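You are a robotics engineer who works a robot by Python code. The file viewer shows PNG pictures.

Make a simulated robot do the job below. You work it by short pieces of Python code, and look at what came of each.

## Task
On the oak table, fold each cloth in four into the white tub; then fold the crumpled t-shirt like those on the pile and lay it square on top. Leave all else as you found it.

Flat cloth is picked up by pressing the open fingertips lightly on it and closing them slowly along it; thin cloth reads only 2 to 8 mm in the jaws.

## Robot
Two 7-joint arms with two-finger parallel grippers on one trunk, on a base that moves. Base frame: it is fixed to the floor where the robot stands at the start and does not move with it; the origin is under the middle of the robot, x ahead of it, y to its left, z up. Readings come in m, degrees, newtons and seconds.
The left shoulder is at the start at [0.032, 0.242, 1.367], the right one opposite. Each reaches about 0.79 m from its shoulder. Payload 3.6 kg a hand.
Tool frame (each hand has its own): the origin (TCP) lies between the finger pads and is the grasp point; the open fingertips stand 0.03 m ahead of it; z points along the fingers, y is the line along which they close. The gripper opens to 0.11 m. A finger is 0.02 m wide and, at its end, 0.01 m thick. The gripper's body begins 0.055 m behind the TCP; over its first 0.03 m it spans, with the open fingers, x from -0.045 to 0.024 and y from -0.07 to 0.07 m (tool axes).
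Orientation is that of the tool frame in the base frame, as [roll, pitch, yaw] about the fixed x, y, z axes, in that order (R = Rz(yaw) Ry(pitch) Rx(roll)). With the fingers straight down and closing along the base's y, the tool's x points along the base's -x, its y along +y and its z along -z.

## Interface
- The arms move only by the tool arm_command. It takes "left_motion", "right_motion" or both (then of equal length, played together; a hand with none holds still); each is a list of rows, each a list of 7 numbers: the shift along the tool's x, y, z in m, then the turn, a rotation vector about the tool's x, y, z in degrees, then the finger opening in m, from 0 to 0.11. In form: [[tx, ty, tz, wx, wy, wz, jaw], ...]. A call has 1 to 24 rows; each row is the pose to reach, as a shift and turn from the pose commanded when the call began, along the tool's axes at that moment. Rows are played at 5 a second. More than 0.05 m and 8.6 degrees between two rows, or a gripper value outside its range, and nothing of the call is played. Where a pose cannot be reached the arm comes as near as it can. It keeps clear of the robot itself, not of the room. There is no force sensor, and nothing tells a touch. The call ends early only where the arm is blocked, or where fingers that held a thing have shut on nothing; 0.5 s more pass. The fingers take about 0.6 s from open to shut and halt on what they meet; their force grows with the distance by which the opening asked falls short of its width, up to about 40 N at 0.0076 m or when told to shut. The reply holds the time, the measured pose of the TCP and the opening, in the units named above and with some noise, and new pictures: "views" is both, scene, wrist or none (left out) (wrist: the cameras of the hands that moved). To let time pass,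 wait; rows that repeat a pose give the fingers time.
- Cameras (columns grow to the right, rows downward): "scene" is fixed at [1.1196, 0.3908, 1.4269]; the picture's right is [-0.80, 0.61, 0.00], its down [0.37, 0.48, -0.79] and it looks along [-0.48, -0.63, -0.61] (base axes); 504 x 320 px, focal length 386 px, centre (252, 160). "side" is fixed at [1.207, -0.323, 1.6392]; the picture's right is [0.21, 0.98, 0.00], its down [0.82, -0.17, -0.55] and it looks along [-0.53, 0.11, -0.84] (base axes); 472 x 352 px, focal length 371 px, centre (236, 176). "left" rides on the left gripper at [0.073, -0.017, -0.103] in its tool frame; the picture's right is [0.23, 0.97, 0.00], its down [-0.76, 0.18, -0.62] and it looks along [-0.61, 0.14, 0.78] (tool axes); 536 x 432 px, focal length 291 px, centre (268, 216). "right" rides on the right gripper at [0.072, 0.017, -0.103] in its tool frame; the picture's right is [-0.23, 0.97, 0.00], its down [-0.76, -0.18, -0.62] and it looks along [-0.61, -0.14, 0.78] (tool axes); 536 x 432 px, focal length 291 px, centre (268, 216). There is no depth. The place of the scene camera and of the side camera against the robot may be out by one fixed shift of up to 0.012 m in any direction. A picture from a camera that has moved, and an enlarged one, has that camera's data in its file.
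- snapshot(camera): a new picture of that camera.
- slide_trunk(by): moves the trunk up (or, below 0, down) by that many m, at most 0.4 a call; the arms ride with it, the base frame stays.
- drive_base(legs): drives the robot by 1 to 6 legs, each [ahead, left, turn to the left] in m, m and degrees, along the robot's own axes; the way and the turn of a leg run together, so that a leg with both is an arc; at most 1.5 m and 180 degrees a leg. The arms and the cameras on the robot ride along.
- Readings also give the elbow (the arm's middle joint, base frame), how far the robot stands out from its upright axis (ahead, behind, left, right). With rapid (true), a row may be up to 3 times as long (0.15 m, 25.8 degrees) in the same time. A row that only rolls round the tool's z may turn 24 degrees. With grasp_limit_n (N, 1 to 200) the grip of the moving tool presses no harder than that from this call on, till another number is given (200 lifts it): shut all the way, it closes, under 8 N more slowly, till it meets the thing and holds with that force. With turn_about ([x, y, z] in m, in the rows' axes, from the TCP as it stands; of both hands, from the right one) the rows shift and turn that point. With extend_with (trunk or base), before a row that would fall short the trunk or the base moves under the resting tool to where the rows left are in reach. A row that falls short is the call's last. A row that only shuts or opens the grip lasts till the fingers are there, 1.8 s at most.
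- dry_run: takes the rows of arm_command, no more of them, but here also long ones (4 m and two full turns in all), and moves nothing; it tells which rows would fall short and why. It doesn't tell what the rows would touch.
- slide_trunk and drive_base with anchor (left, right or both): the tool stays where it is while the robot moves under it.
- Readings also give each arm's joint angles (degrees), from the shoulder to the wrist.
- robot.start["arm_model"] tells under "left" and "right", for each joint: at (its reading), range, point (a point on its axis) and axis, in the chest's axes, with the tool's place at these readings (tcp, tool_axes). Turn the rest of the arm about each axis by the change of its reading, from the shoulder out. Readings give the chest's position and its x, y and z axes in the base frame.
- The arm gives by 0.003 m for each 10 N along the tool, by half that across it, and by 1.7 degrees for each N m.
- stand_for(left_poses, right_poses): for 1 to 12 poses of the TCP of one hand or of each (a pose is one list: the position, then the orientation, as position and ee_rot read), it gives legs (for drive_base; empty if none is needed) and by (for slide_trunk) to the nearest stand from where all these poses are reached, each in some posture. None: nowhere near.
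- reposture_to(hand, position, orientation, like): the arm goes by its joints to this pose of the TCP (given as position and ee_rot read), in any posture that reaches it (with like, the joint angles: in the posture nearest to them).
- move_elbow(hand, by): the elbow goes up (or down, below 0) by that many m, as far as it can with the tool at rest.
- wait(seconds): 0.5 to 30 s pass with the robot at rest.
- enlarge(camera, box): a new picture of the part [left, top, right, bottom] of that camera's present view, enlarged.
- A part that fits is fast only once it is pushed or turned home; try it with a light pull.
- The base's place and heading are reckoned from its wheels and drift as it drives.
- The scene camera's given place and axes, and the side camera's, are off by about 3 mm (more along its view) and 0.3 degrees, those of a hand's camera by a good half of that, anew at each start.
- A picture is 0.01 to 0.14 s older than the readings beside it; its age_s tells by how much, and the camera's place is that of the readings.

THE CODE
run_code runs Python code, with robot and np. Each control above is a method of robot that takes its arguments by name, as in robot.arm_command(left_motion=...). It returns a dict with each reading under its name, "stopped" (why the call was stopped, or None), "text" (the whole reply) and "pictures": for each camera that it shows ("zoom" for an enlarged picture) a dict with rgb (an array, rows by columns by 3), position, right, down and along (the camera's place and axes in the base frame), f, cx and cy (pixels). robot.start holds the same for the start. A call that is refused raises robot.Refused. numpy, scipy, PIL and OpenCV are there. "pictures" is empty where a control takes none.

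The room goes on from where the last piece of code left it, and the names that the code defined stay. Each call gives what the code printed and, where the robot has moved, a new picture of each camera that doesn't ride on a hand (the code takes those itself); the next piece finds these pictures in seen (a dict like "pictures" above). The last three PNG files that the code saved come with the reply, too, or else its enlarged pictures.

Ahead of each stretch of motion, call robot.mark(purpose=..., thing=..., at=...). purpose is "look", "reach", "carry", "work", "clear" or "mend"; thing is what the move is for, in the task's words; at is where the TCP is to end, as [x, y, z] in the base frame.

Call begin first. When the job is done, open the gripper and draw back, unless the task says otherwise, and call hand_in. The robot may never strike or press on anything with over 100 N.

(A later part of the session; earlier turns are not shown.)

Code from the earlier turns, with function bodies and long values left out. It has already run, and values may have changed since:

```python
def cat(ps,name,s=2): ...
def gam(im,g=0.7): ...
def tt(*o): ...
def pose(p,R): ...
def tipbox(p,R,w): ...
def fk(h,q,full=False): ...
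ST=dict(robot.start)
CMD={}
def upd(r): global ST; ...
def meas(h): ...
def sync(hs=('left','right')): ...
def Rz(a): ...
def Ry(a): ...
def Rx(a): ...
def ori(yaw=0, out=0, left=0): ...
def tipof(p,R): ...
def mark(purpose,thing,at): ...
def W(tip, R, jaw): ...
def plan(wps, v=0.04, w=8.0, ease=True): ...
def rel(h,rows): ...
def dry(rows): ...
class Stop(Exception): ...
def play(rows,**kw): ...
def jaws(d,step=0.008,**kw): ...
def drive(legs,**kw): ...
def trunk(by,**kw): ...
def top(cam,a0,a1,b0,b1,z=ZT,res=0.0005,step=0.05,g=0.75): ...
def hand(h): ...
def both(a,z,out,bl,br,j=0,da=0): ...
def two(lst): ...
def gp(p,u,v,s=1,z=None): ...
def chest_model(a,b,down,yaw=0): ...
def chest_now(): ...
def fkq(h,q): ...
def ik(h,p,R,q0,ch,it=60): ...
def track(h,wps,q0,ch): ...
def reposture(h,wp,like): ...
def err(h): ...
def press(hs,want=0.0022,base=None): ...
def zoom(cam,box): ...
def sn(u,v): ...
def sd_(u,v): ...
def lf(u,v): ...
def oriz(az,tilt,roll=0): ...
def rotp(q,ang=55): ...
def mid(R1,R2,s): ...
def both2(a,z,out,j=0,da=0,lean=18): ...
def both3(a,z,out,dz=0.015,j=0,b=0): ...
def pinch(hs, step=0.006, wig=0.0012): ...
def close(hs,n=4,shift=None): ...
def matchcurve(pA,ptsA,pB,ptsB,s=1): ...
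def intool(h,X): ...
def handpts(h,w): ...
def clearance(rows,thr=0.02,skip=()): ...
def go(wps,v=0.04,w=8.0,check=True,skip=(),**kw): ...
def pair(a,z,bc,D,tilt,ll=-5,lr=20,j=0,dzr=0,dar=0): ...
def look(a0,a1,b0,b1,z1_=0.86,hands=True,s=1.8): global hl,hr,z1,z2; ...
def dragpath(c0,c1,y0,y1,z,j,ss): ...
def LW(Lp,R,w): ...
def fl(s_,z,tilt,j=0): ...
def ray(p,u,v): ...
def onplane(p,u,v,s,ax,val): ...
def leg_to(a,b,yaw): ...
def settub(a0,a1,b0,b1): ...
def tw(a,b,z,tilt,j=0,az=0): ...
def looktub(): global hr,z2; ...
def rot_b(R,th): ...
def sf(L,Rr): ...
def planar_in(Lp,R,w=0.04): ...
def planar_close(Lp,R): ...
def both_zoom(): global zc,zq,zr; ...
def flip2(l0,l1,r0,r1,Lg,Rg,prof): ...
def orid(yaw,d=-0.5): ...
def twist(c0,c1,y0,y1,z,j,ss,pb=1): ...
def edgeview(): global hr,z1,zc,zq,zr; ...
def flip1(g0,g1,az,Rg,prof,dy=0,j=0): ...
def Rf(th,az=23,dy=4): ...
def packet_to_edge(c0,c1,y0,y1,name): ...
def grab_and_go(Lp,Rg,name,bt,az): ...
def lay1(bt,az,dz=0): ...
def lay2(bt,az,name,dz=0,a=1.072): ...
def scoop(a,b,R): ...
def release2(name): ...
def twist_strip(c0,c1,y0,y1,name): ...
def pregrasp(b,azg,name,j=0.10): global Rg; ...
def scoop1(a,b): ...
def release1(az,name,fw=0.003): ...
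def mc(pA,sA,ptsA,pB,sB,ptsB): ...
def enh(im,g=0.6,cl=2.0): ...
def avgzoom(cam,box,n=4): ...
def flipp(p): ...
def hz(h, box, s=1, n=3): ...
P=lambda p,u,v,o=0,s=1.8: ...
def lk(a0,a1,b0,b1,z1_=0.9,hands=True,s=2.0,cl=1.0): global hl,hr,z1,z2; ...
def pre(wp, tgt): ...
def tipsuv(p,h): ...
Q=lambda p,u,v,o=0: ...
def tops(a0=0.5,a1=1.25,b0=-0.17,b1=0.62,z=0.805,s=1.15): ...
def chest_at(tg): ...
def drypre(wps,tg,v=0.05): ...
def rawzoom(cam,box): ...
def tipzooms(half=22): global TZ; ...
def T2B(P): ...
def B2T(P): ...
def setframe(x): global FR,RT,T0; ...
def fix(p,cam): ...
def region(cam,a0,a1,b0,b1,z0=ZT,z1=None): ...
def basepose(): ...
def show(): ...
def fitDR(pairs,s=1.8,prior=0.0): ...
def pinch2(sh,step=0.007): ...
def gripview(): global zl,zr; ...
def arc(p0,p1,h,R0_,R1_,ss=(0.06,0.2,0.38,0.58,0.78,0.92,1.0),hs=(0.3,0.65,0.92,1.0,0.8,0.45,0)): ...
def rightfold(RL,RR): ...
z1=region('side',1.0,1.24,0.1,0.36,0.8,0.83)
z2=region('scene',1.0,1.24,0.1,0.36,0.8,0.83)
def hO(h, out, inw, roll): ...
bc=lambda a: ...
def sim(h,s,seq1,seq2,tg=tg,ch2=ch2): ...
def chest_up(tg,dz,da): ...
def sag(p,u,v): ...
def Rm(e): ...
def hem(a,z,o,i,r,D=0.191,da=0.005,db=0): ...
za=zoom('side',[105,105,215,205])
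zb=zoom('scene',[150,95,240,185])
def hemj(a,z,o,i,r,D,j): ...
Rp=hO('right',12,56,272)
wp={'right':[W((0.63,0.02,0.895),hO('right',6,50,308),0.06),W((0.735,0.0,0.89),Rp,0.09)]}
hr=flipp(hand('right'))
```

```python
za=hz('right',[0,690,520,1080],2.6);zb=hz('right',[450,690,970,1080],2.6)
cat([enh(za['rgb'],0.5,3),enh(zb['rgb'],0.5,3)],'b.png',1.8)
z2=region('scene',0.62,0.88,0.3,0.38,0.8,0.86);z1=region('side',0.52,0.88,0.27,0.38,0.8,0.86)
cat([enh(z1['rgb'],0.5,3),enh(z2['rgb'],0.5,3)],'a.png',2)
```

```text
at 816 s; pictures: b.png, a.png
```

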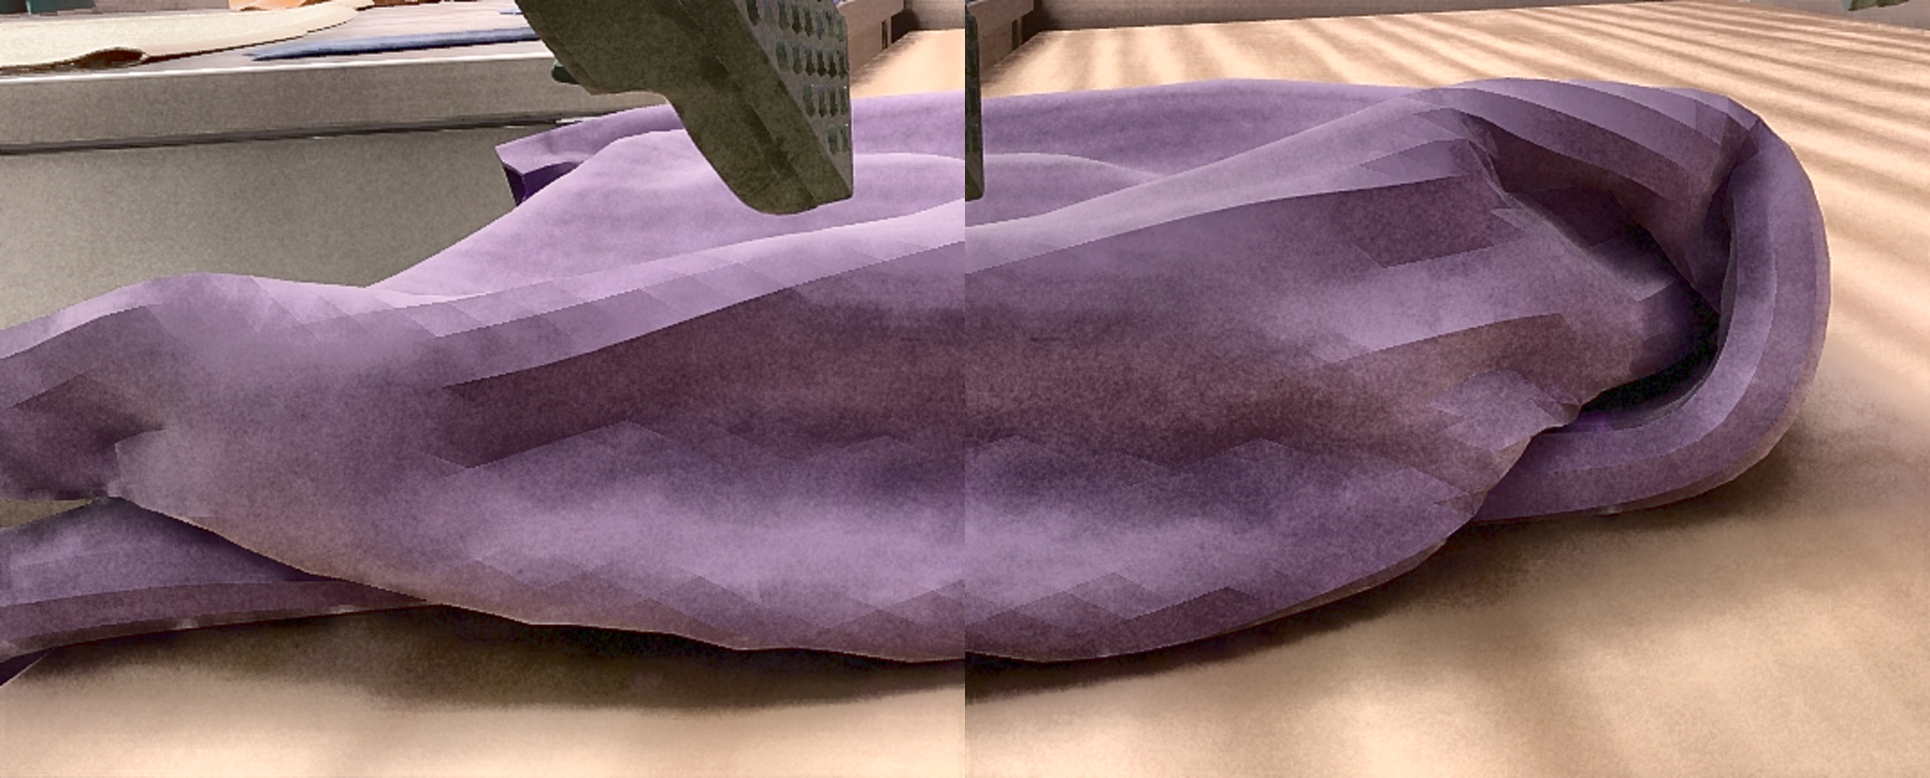

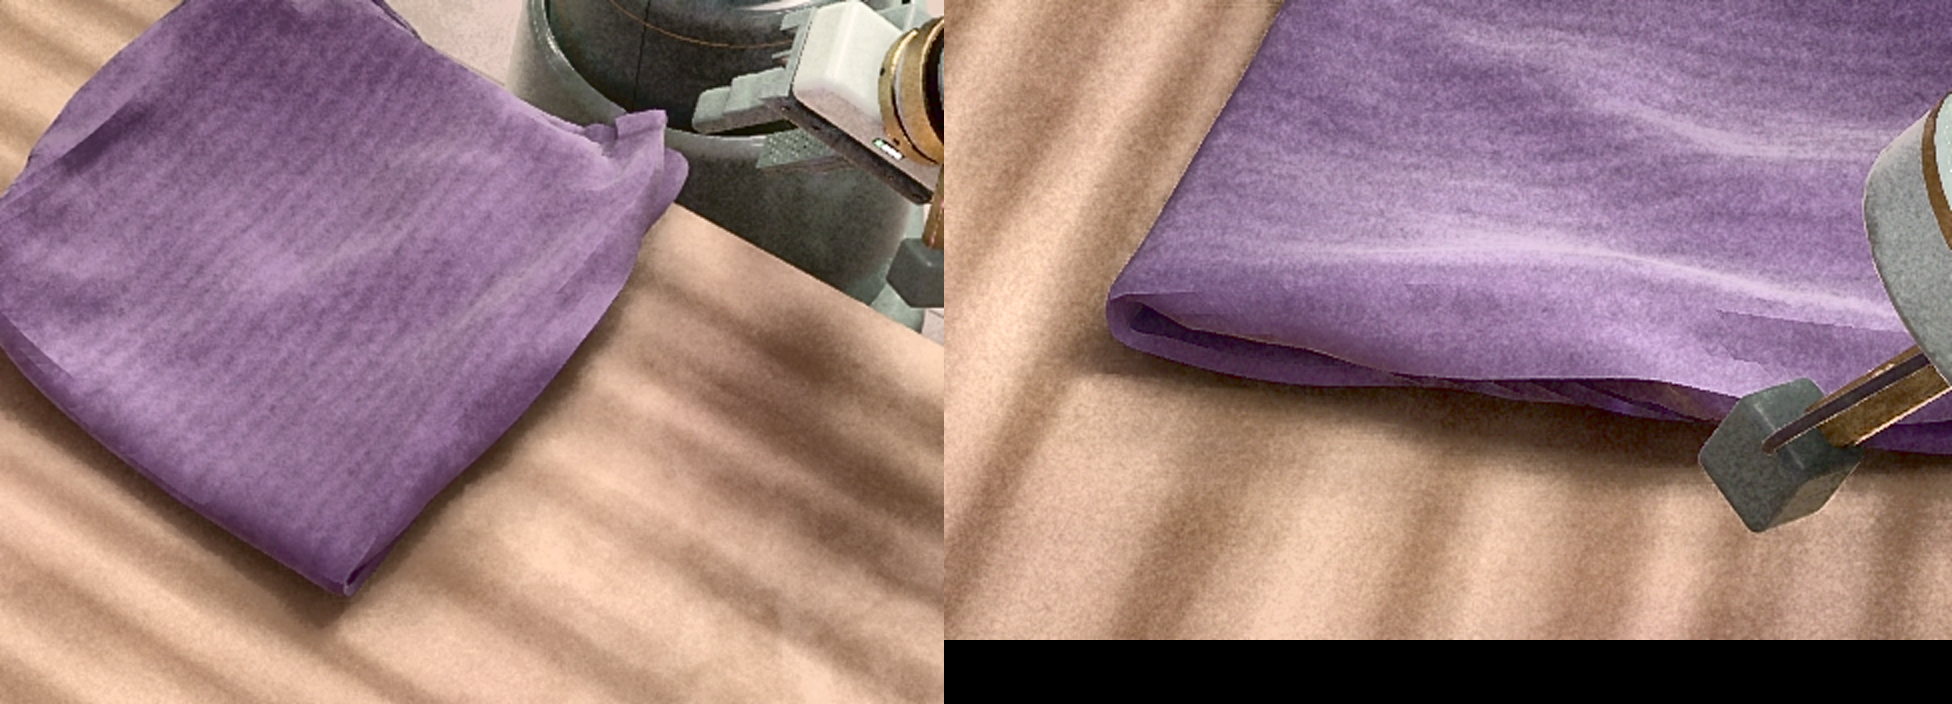

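```python
Lg=oriz(-24,64,-90);Rg=oriz(24,64,90)
Lk=oriz(-14,72,-90)
wp={'left':[W((0.515,0.36,0.865),mid(CMD['left'][1],Lk,0.5),0.05),W((0.485,0.30,0.82),Lk,0.07)]}
rows=plan(wp,0.04,8.4);print(len(rows['left']),clearance(rows),dry(rows));track('left',wp['left'],ST['left_joint angles'],chest_now())
```

```text
10 {} every row is in reach
   [0.515 0.36  0.865] [-33.  42.  -7. 140.  53. -41. -97.] err 0.000 elb [0.15 0.65 1.02]
   [0.485 0.3   0.82 ] [ -48.   -2.  -17.  122.   10.    4. -118.] err 0.000 elb [0.04 0.43 1.02]
at 816 s; pictures: scene, side
```

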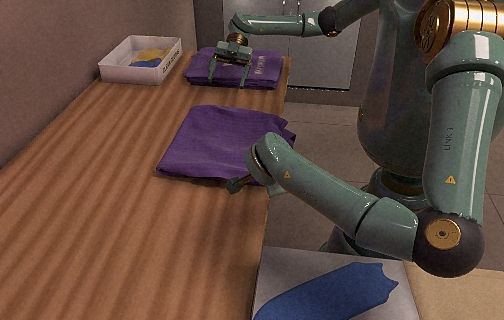

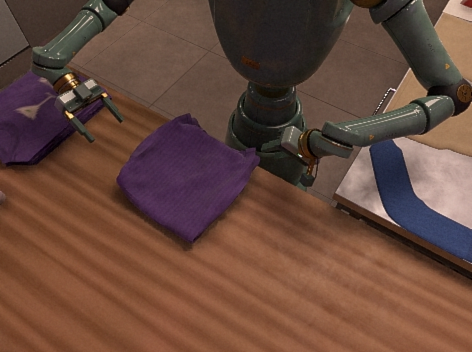

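```python
Lk=oriz(-30,68,-90)
wp={'left':[W((0.52,0.365,0.865),mid(CMD['left'][1],Lk,0.5),0.05),W((0.495,0.315,0.822),Lk,0.07)]}
track('left',wp['left'],ST['left_joint angles'],chest_now())
mark('look','t-shirt',(0.47,0.33,0.833))
go(wp,v=0.04,w=8.4)
show()
hl=hand('left');cat([np.ascontiguousarray(np.rot90(enh(hl['rgb'],0.6,1.5),1))],'b.png',2.6)
lk(0.5,0.9,0.04,0.36,0.88,hands=False)
```

```text
[0.52  0.365 0.865] [ -28.   50.   -7.  137.   69.  -43. -104.] err 0.000 elb [0.19 0.68 1.03]
   [0.495 0.315 0.822] [ -42.   17.  -16.  127.   33.  -11. -120.] err 0.000 elb [0.07 0.53 1.  ]
left tip [0.4954 0.3148 0.8211] err mm [ 0.4 -0.2 -0.8] z [ 0.8  -0.46 -0.38] w 0.0703 q [ -42.   15.  -14.  128.   41.  -13. -128.] elb [0.07 0.52 1.  ]
right tip [ 0.7362 -0.0001  0.8895] err mm [ 1.2 -0.1 -0.5] z [ 0.12  0.82 -0.56] w 0.0901 q [ 41.  39. -32.  76. 127. -87. -61.] elb [ 0.42 -0.23  1.02]
base [ 0.208  0.2   -1.293] chest [0.2512 0.2011 1.2213] trunk [-0.335, 0.428] t 818.3
at 818 s; pictures: scene, side, b.png, a.png
```

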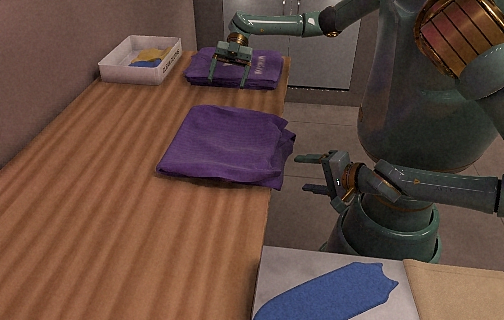

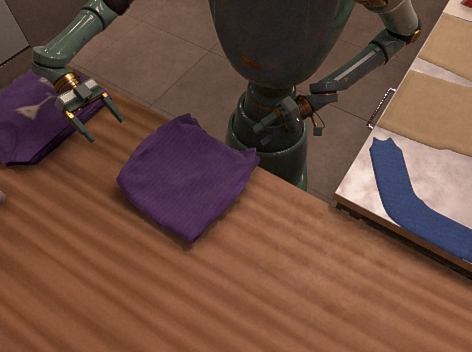

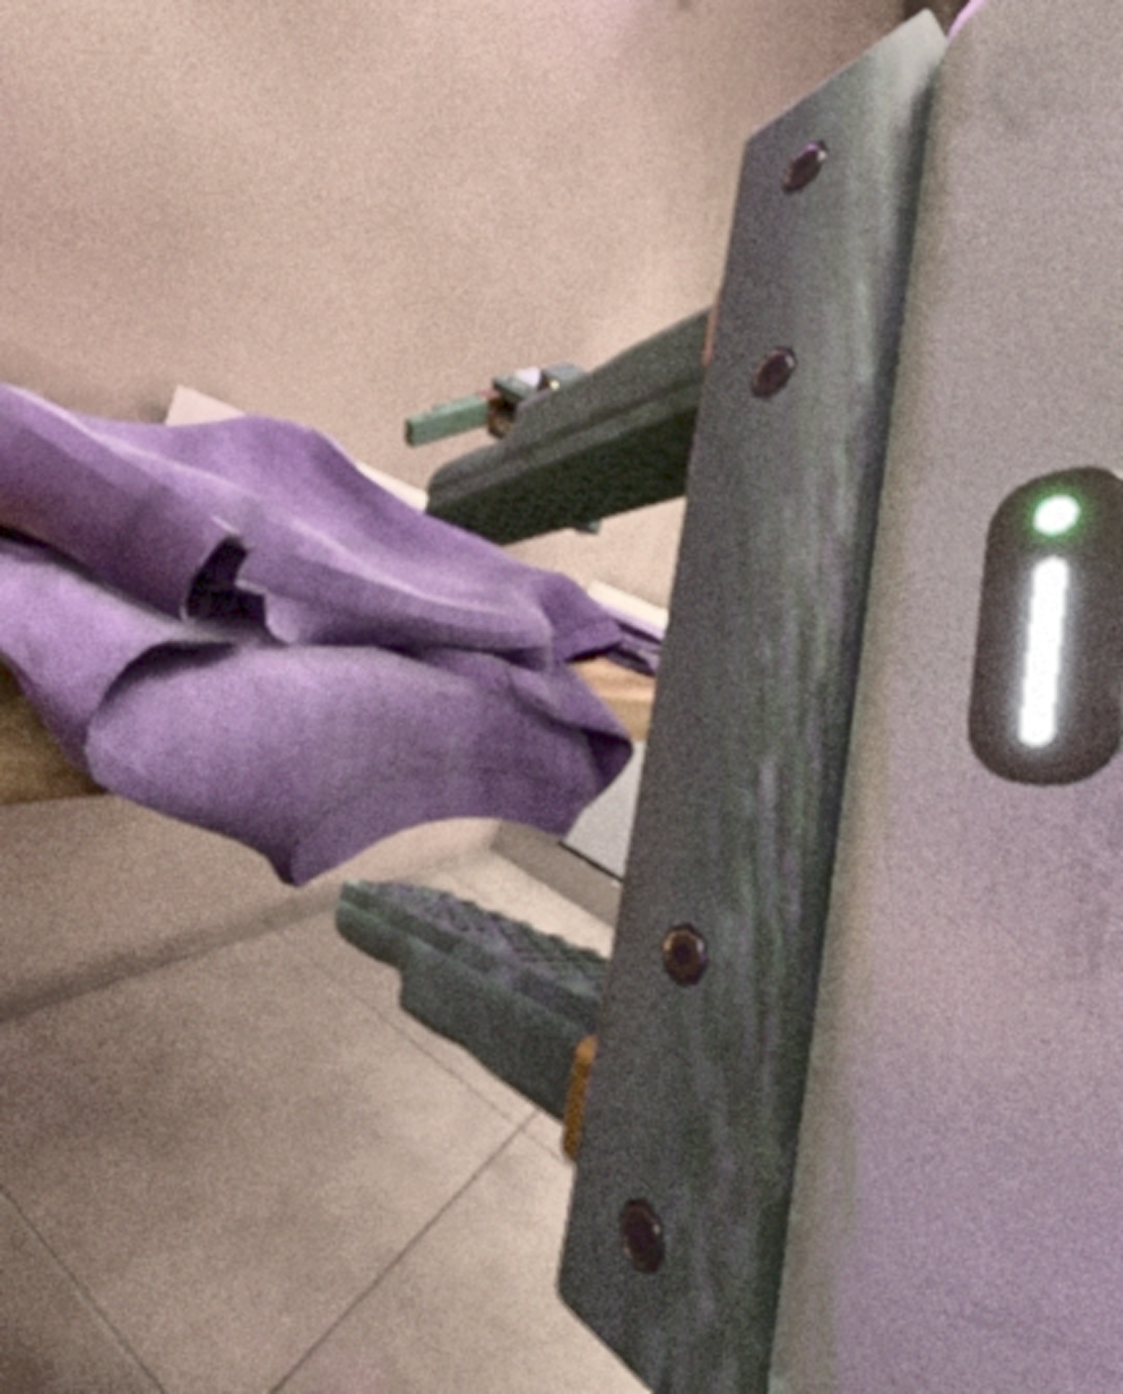

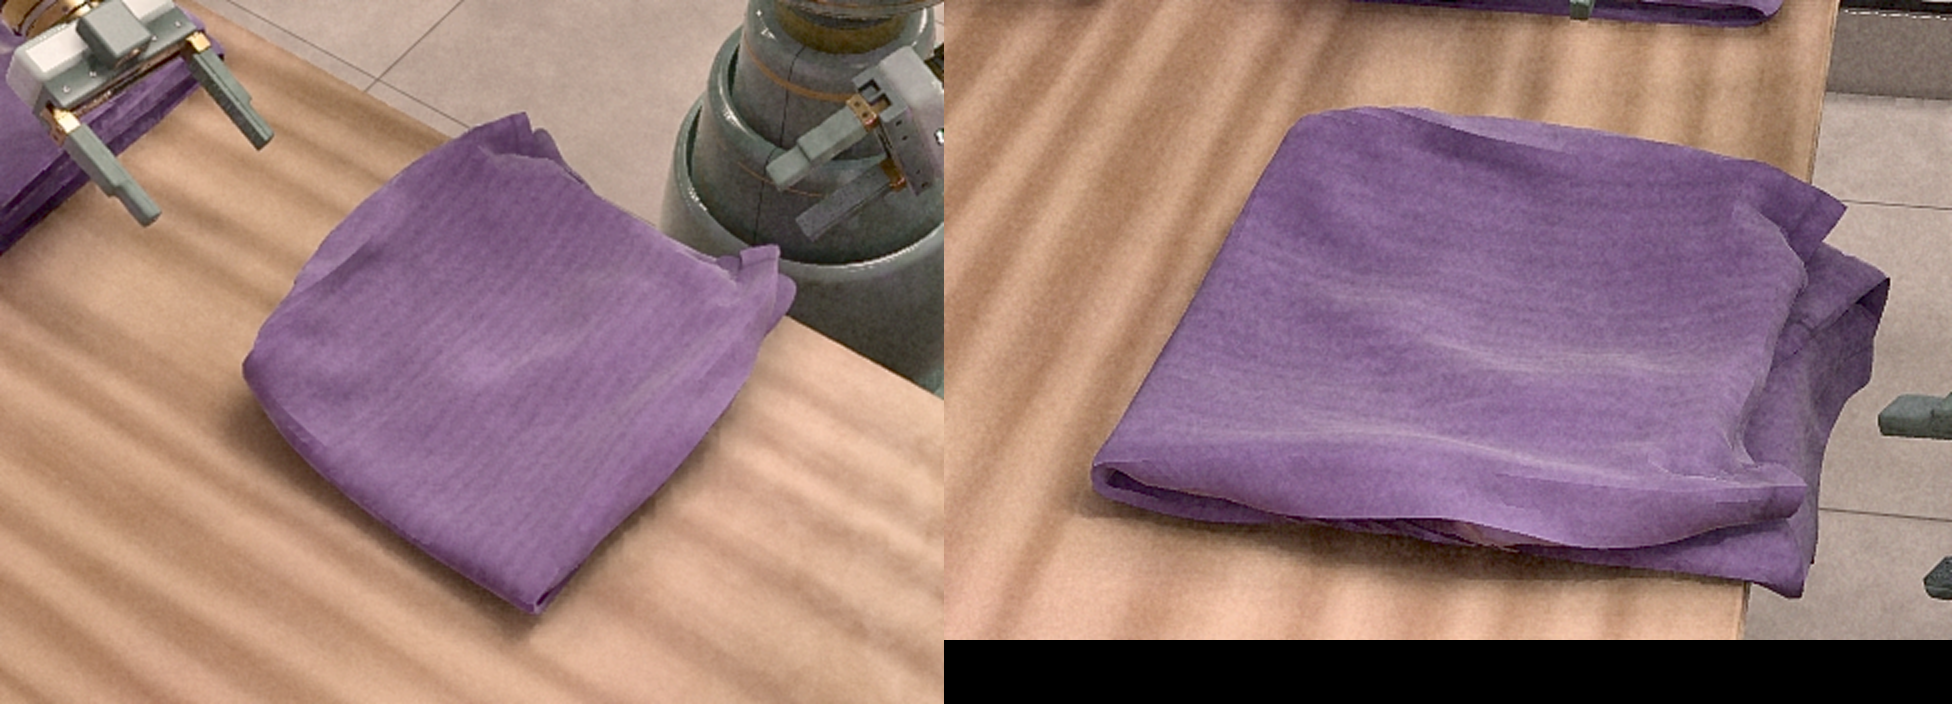

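```python
z1=region('side',0.5,0.6,0.28,0.37,0.79,0.85);z2=region('scene',0.5,0.6,0.28,0.37,0.79,0.85)
z3=region('side',0.5,0.6,0.07,0.16,0.79,0.85);z4=region('scene',0.5,0.6,0.07,0.16,0.79,0.85)
cat([enh(z1['rgb'],0.5,2.5),enh(z2['rgb'],0.55,2.5)],'a.png',2)
cat([enh(z3['rgb'],0.5,2.5),enh(z4['rgb'],0.55,2.5)],'c.png',2)
za=robot.enlarge(camera='left',box=[150,150,400,432])['pictures']['zoom']
ps=[robot.enlarge(camera='left',box=[190,170,400,420])['pictures']['zoom'] for _ in range(4)];za=dict(ps[0]);za['rgb']=np.mean([q['rgb'].astype(float) for q in ps],0).astype(np.uint8)
cat([np.ascontiguousarray(np.rot90(enh(za['rgb'],0.6,2.5),1))],'b.png',2.2)
print(z1['rgb'].shape,z2['rgb'].shape,z3['rgb'].shape,z4['rgb'].shape,za['rgb'].shape)
```

```text
(352, 472, 3) (320, 504, 3) (352, 472, 3) (320, 504, 3) (432, 536, 3)
at 818 s; pictures: a.png, c.png, b.png
```

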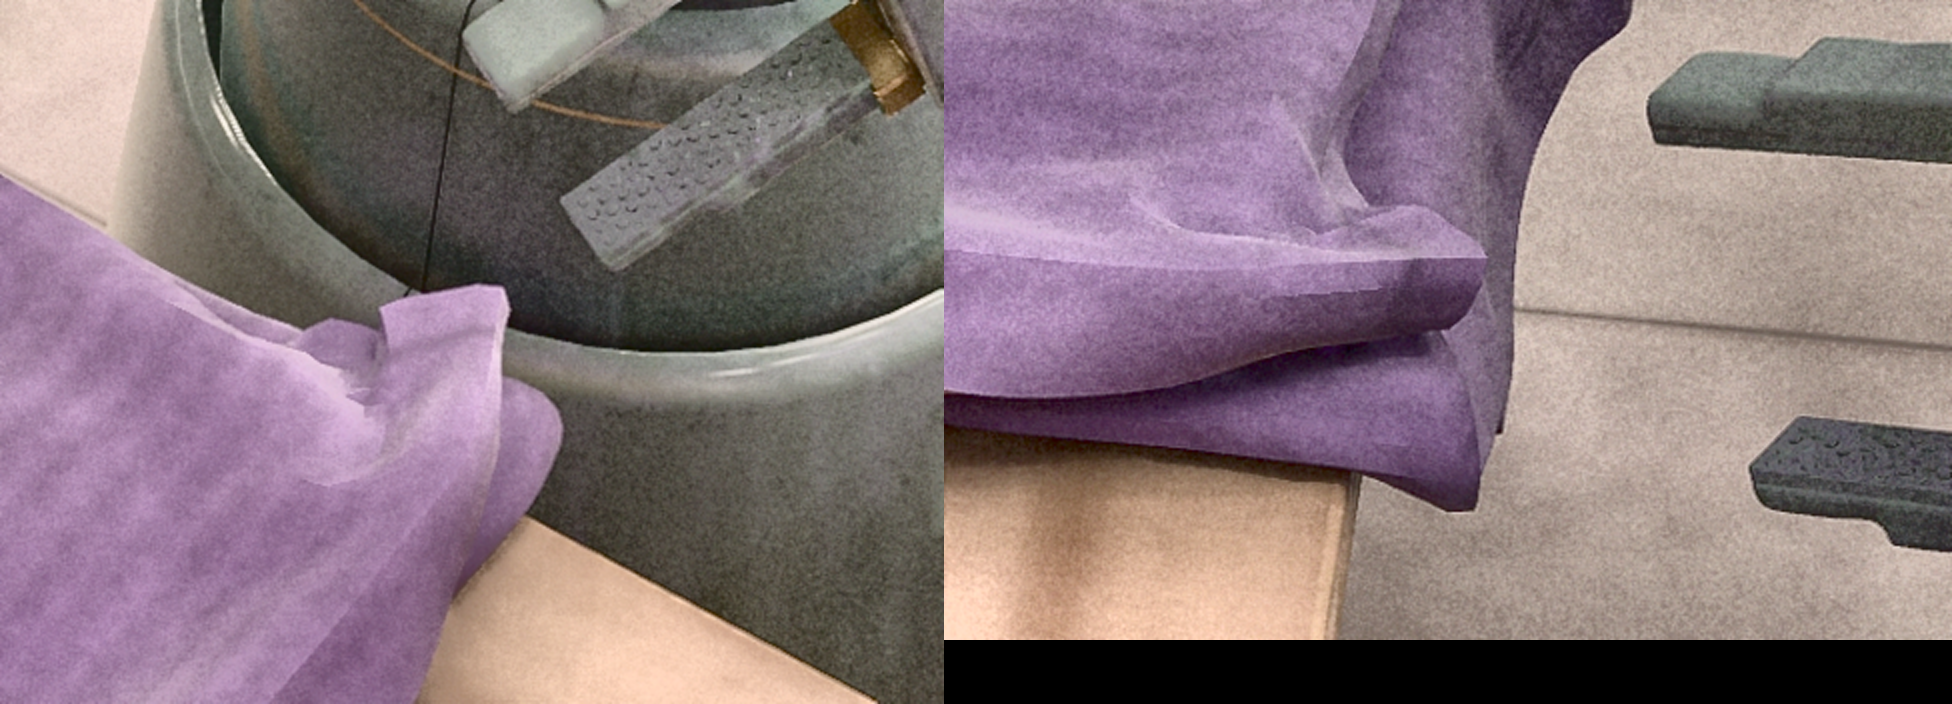

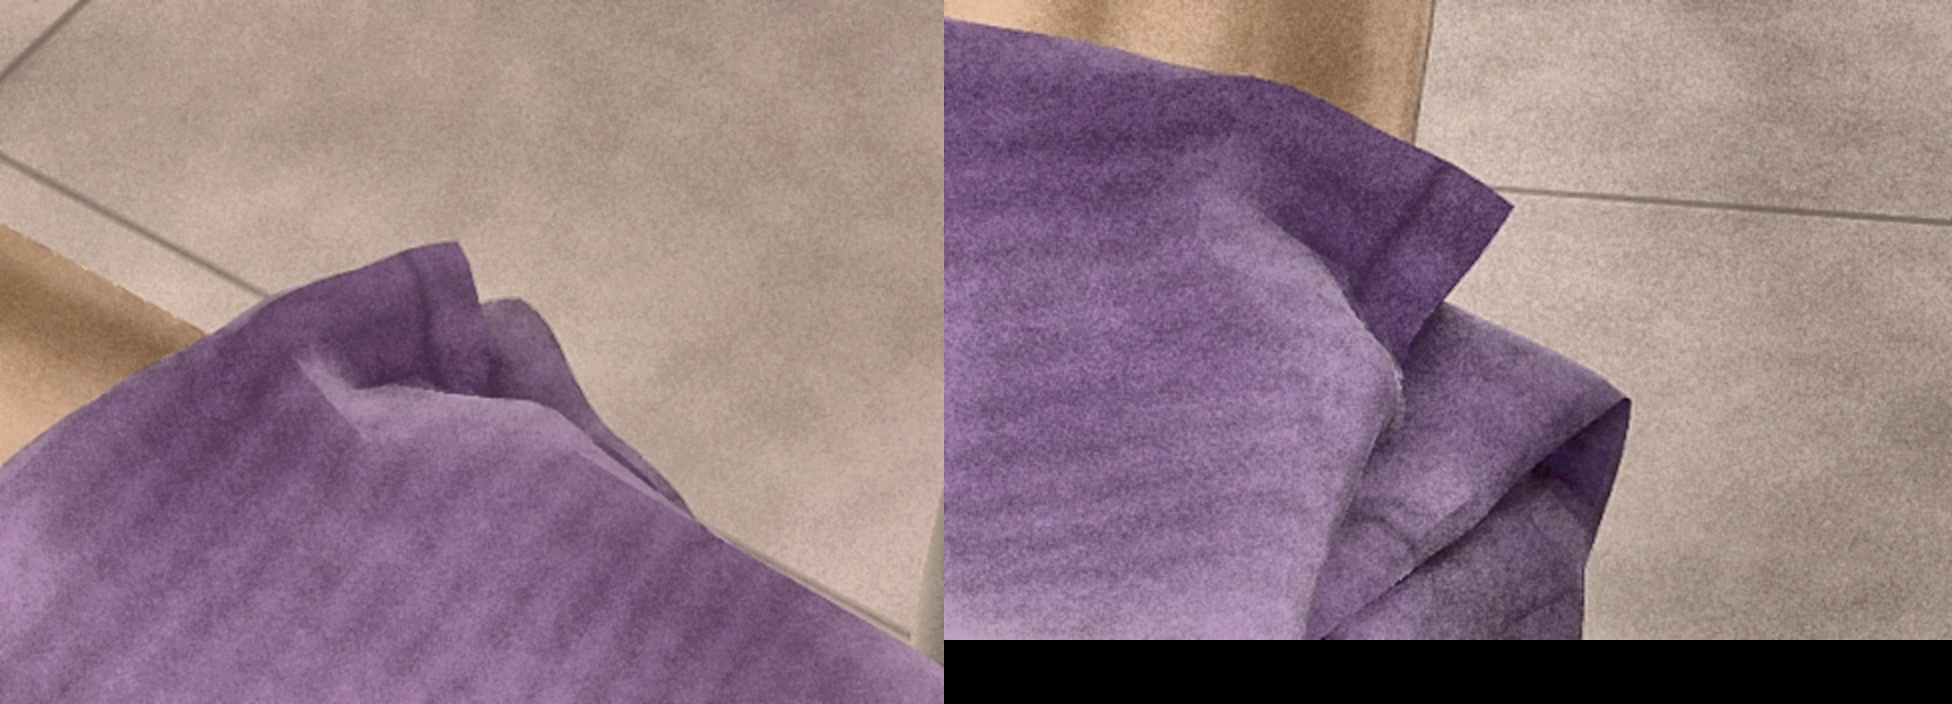

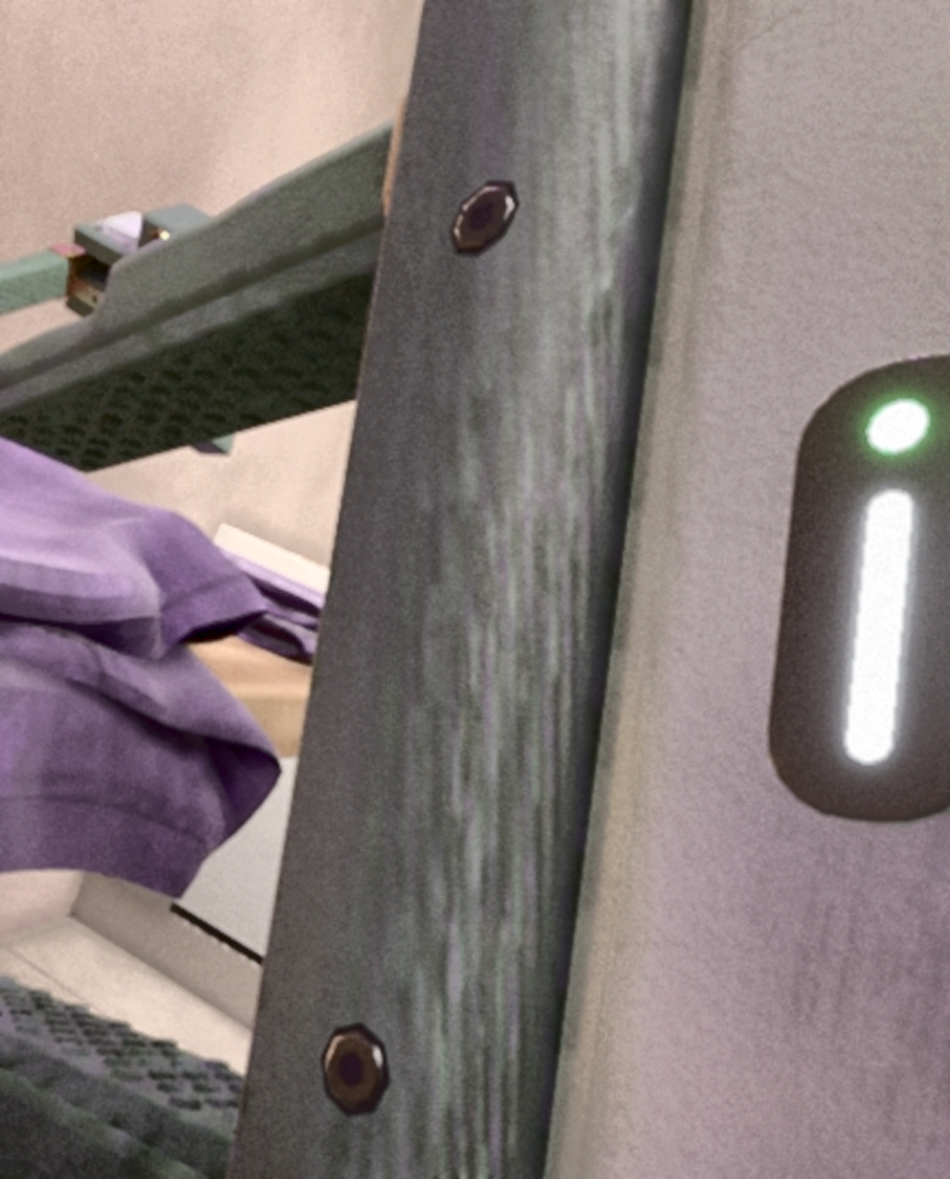

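```python
f2=lambda A,B,u,v,u2,v2:tt(P(A,u,v,0,2),P(B,u2,v2,944,2))
print('L tip top',f2(z1,z2,503,288,1484,258))
print('L inner',f2(z1,z2,382,305,1385,208))
print('L outer low',f2(z1,z2,503,335,1447,327))
print('L shoulder corner',f2(z1,z2,560,430,1475,508))
print('table edge',f2(z1,z2,525,517,1352,472))
print('R tip',f2(z3,z4,458,242,1513,206))
print('R inner',f2(z3,z4,495,370,1403,360))
print('R shoulder',f2(z3,z4,520,300,1630,400))
print('finger lower pad corners',f2(z1,z2,560,198,1798,418),f2(z1,z2,607,262,1751,466))
p_,R_=meas('left');t_=tipof(p_,R_);u_=R_[:,1]*np.sign(R_[2,1]);print([t_-u_*0.035+R_[:,0]*x for x in (-0.01,0.01)])
def rotp(p,k=1):
    H_,W_=p['rgb'].shape[:2];return lambda u,v,s:(p,W_-v/s,u/s)
hq=rotp(hl)
print('neckL',tt(hq(295,883,2.6),P(z2,1503,432,944,2)))
print('R tip',tt(hq(620,630,2.6),P(z4,1513,206,944,2)))
print('L tip',tt(hq(240,540,2.6),P(z2,1484,258,944,2)),tt(hq(187,612,2.6),P(z2,1447,327,944,2)))
```

```text
L tip top (array([0.5441, 0.3281, 0.8371]), array([0.0005, 0.0005]))
L inner (array([0.563 , 0.3094, 0.8346]), array([0.0028, 0.0028]))
L outer low (array([0.5489, 0.3319, 0.8247]), array([0.0027, 0.0027]))
L shoulder corner (array([0.5412, 0.3439, 0.79  ]), array([0.0024, 0.0024]))
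table edge (array([0.5671, 0.3497, 0.7978]), array([0.0011, 0.0011]))
R tip (array([0.54  , 0.1027, 0.8371]), array([0.0001, 0.0001]))
R inner (array([0.5558, 0.1225, 0.8177]), array([0.0034, 0.0034]))
R shoulder (array([0.5157, 0.0962, 0.792 ]), array([0.0001, 0.0001]))
finger lower pad corners (array([0.4811, 0.3076, 0.7871]), array([0.0009, 0.0009])) (array([0.4907, 0.3258, 0.7881]), array([0.0003, 0.0003]))
[array([0.479 , 0.3128, 0.7886]), array([0.489 , 0.3301, 0.7887])]
neckL (array([0.541 , 0.2701, 0.7401]), array([0.0023, 0.0023]))
R tip (array([0.5414, 0.1036, 0.8365]), array([0.0015, 0.0015]))
L tip (array([0.5452, 0.3262, 0.8331]), array([0.0016, 0.0016])) (array([0.5516, 0.3266, 0.8146]), array([0.0023, 0.0023]))
at 818 s; pictures: none, as the robot has not moved
```

```python
Lh=oriz(-26,70,-90);Rh=oriz(26,70,90)
preL=[LW((0.512,0.335,0.803),Lh,0.055),LW((0.531,0.331,0.809),Lh,0.048)]
preR=[W((0.63,0.02,0.90),mid(CMD['right'][1],Rh,0.3),0.07),W((0.535,0.06,0.885),mid(CMD['right'][1],Rh,0.7),0.055),LW((0.51,0.092,0.815),Rh,0.05),LW((0.527,0.101,0.81),Rh,0.048)]
wp={'left':[(CMD['left'][0],CMD['left'][1],0.07)]*2+preL,'right':preR}
def hem2(a,z,th,D,j=0,db=0,da=0.002):
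    bc_=0.2175-(a-0.57)*0.035+db
    return (W((a+da,bc_+D/2,z),Ry(th)@Lh,j),W((a-da,bc_-D/2,z),Ry(th)@Rh,j))
lift=two([hem2(0.575,0.828,0,0.2),hem2(0.59,0.86,18,0.204),hem2(0.64,0.915,42,0.208),hem2(0.73,1.0,52,0.212),hem2(0.83,1.085,48,0.214)])
allw={h:wp[h]+lift[h] for h in wp}
rows=plan(allw,0.05,8.5);print(len(rows['left']),clearance(rows,skip=('table',)),dry(rows))
for h in allw: track(h,allw[h],ST[h+'_joint angles'],chest_now())
```

```text
24 {} every row is in reach
   [0.495 0.315 0.822] [ -42.   15.  -15.  127.   41.  -13. -128.] err 0.000 elb [0.07 0.52 1.  ]
   [0.495 0.315 0.822] [ -42.   15.  -15.  127.   41.  -13. -128.] err 0.000 elb [0.07 0.52 1.  ]
   [0.52  0.331 0.829] [ -40.   13.  -12.  127.   41.  -13. -127.] err 0.000 elb [0.07 0.51 0.99]
   [0.538 0.327 0.832] [ -37.   11.  -11.  127.   42.  -17. -126.] err 0.000 elb [0.08 0.5  0.98]
   [0.577 0.317 0.828] [ -30.    6.  -10.  123.   41.  -23. -123.] err 0.000 elb [0.11 0.47 0.95]
   [0.592 0.319 0.86 ] [-21.  -7.  -3. 135.  41. -72. -96.] err 0.000 elb [0.15 0.41 0.93]
   [0.642 0.319 0.915] [  12.  -20.    5.  130.   65. -144.  -51.] err 0.000 elb [0.33 0.34 0.93]
   [0.732 0.318 1.   ] [  41.  -23.   13.  105.   72. -164.  -31.] err 0.034 elb [0.46 0.32 1.  ]
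   [0.832 0.315 1.085] [  68.  -22.   25.   82.   64. -164.  -34.] err 0.000 elb [0.54 0.33 1.1 ]
   [0.63 0.02 0.9 ] [ 11.  53. -23. 120.  95. -57. -58.] err 0.000 elb [ 0.3  -0.29  1.03]
   [0.535 0.06  0.885] [-25.  40. -17. 142.  32. -43. -58.] err 0.000 elb [ 0.16 -0.23  1.  ]
   [0.518 0.096 0.838] [-35.  19. -22. 128.  -6. -15. -78.] err 0.000 elb [ 0.08 -0.13  0.98]
   [0.534 0.105 0.833] [-31.  17. -24. 126.  -5. -16. -78.] err 0.000 elb [ 0.1  -0.12  0.97]
   [0.573 0.117 0.828] [-23.  16. -26. 121.  -3. -21. -76.] err 0.000 elb [ 0.14 -0.11  0.94]
   [0.588 0.115 0.86 ] [-12.  17. -26. 133.  23. -64. -63.] err 0.000 elb [ 0.19 -0.12  0.92]
   [0.638 0.111 0.915] [  15.    6.  -18.  128.   68. -126.  -31.] err 0.000 elb [ 0.34 -0.06  0.92]
   [0.728 0.106 1.   ] [  45.    4.  -15.  105.  101. -153.   -4.] err 0.000 elb [ 0.48 -0.06  0.99]
   [0.828 0.101 1.085] [  65.   -5.   -5.   79.   87. -148.  -22.] err 0.000 elb [ 0.55 -0.02  1.08]
at 818 s; pictures: scene, side
```

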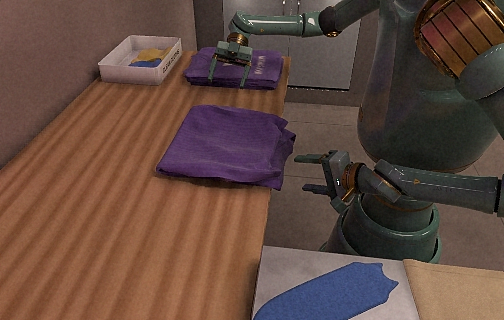

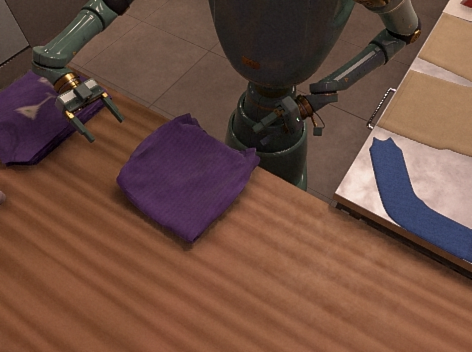

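```python
mark('mend','t-shirt',(0.51,0.093,0.843))
wp={'left':[(CMD['left'][0],CMD['left'][1],0.07),(CMD['left'][0],CMD['left'][1],0.07)]+preL,'right':preR}
go(wp,v=[0.04,0.04,0.03,0.015],w=8.4,skip=('table',))
show()
def lk2(a0,a1,b0,b1,zt=0.87):
    global z1,z2,hl,hr
    lk(a0,a1,b0,b1,zt,hands=False)
    hl=hand('left');hr=hand('right')
    cat([np.ascontiguousarray(np.rot90(gam(hl['rgb'],0.65),1)),np.ascontiguousarray(np.rot90(gam(hr['rgb'],0.55),-1))],'b.png',2.0)
lk2(0.48,0.68,0.06,0.37)
```

```text
left tip [0.5387 0.3269 0.831 ] err mm [ 0.4 -0.4 -0.5] z [ 0.84 -0.41 -0.34] w 0.0485 q [ -37.   11.  -11.  126.   41.  -17. -125.] elb [0.08 0.5  0.98]
right tip [0.5365 0.105  0.8321] err mm [ 2.1  0.3 -0.4] z [ 0.84  0.41 -0.34] w 0.0492 q [-32.  16. -22. 126.   4. -17. -87.] elb [ 0.1  -0.11  0.97]
base [ 0.208  0.2   -1.293] chest [0.251  0.2011 1.2212] trunk [-0.335, 0.428] t 821.8
at 822 s; pictures: scene, side, a.png, b.png
```

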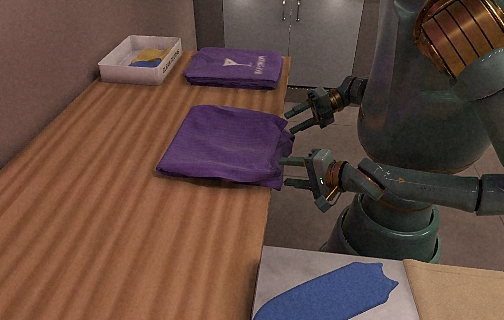

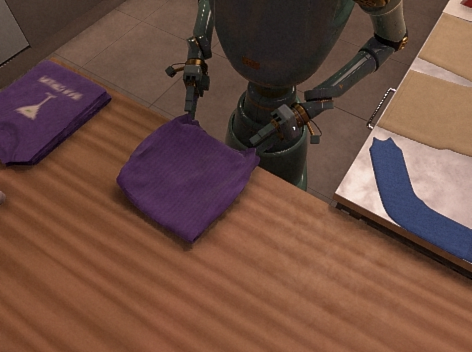

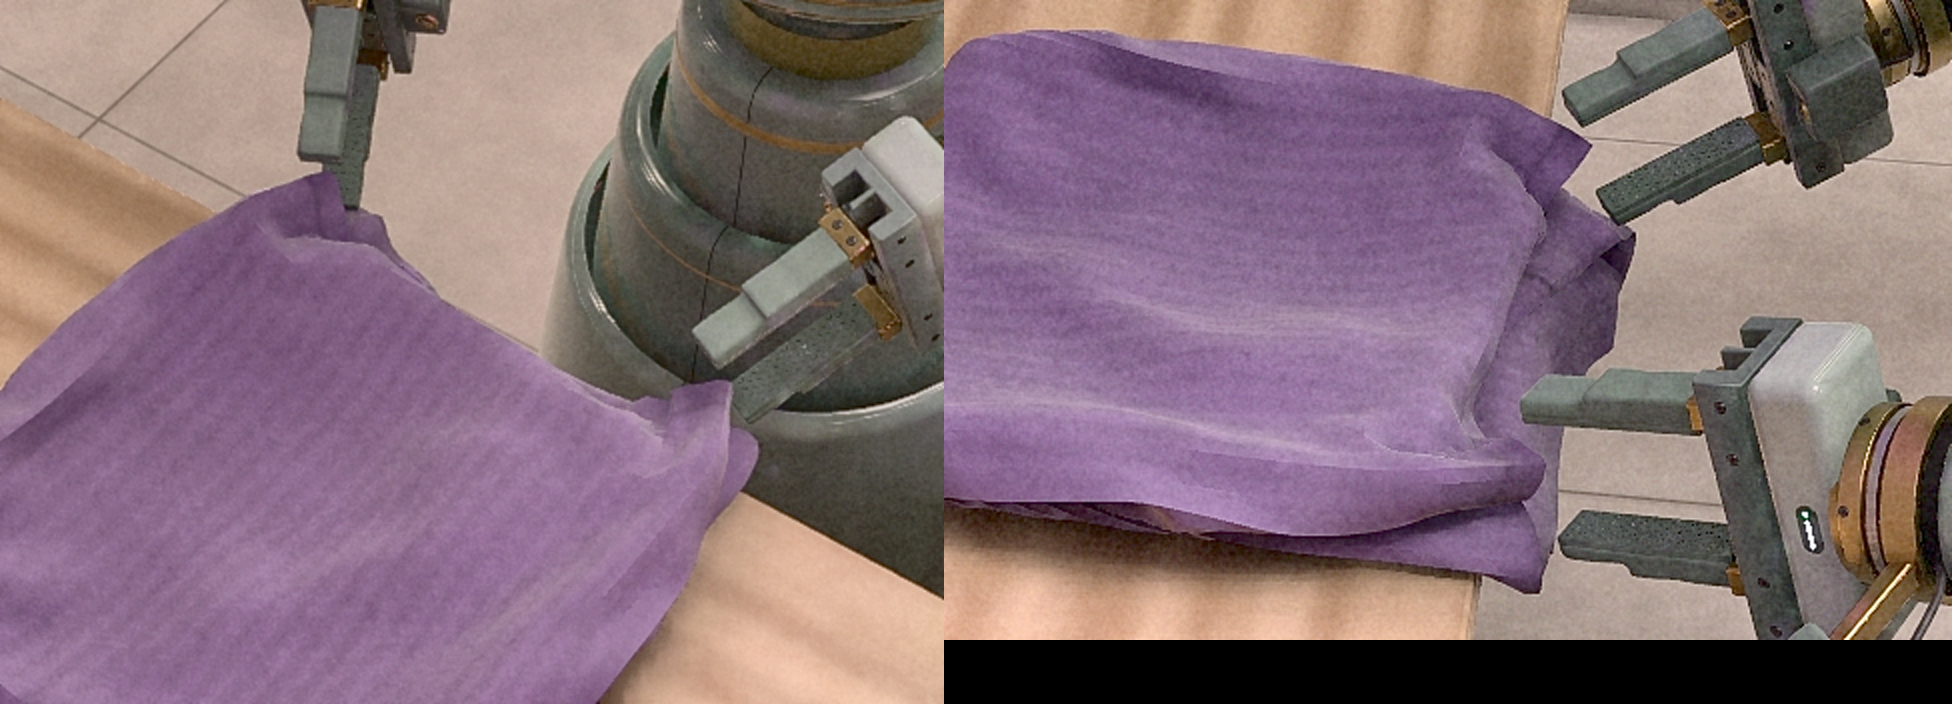

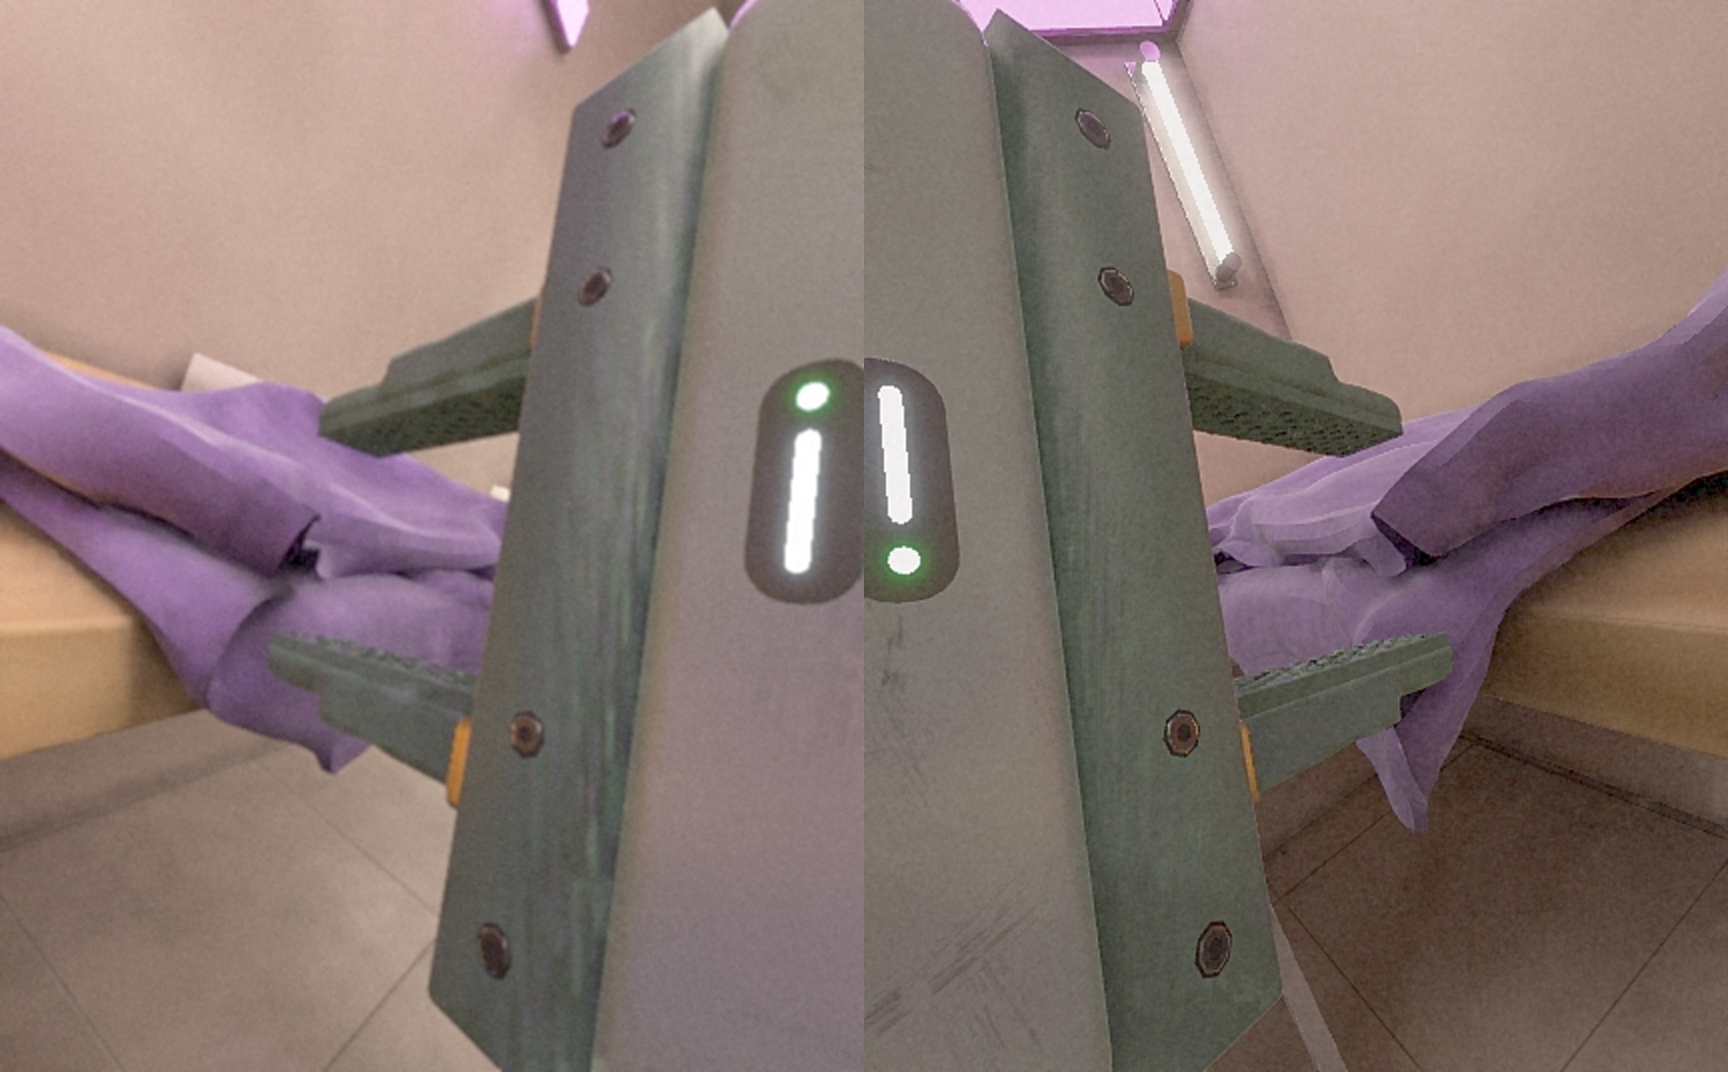

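```python
wp={'left':[LW((0.551,0.326,0.811),Lh,0.042),LW((0.565,0.323,0.818),Lh,0.032),LW((0.572,0.321,0.822),Lh,0.016),LW((0.573,0.321,0.824),Lh,0.0),LW((0.573,0.321,0.825),Lh,0.0)],
    'right':[LW((0.548,0.106,0.812),Rh,0.042),LW((0.561,0.109,0.819),Rh,0.032),LW((0.568,0.111,0.823),Rh,0.016),LW((0.569,0.111,0.825),Rh,0.0),LW((0.569,0.111,0.826),Rh,0.0)]}
mark('mend','t-shirt',(0.547,0.334,0.835))
go(wp,v=0.011,w=8.4,skip=('table',))
show()
lk2(0.48,0.68,0.06,0.37)
```

```text
left tip [0.5731 0.3211 0.824 ] err mm [ 0.2  0.2 -1. ] z [ 0.84 -0.42 -0.34] w 0.0033 q [ -30.    7.  -10.  123.   44.  -22. -126.] elb [0.11 0.48 0.96]
right tip [0.5706 0.1115 0.8252] err mm [ 1.7  0.4 -0.8] z [ 0.84  0.42 -0.34] w 0.004 q [-25.  15. -23. 121.   6. -20. -86.] elb [ 0.13 -0.11  0.95]
base [ 0.208  0.2   -1.293] chest [0.2506 0.2015 1.2211] trunk [-0.335, 0.428] t 823.7
at 824 s; pictures: scene, side, a.png, b.png
```

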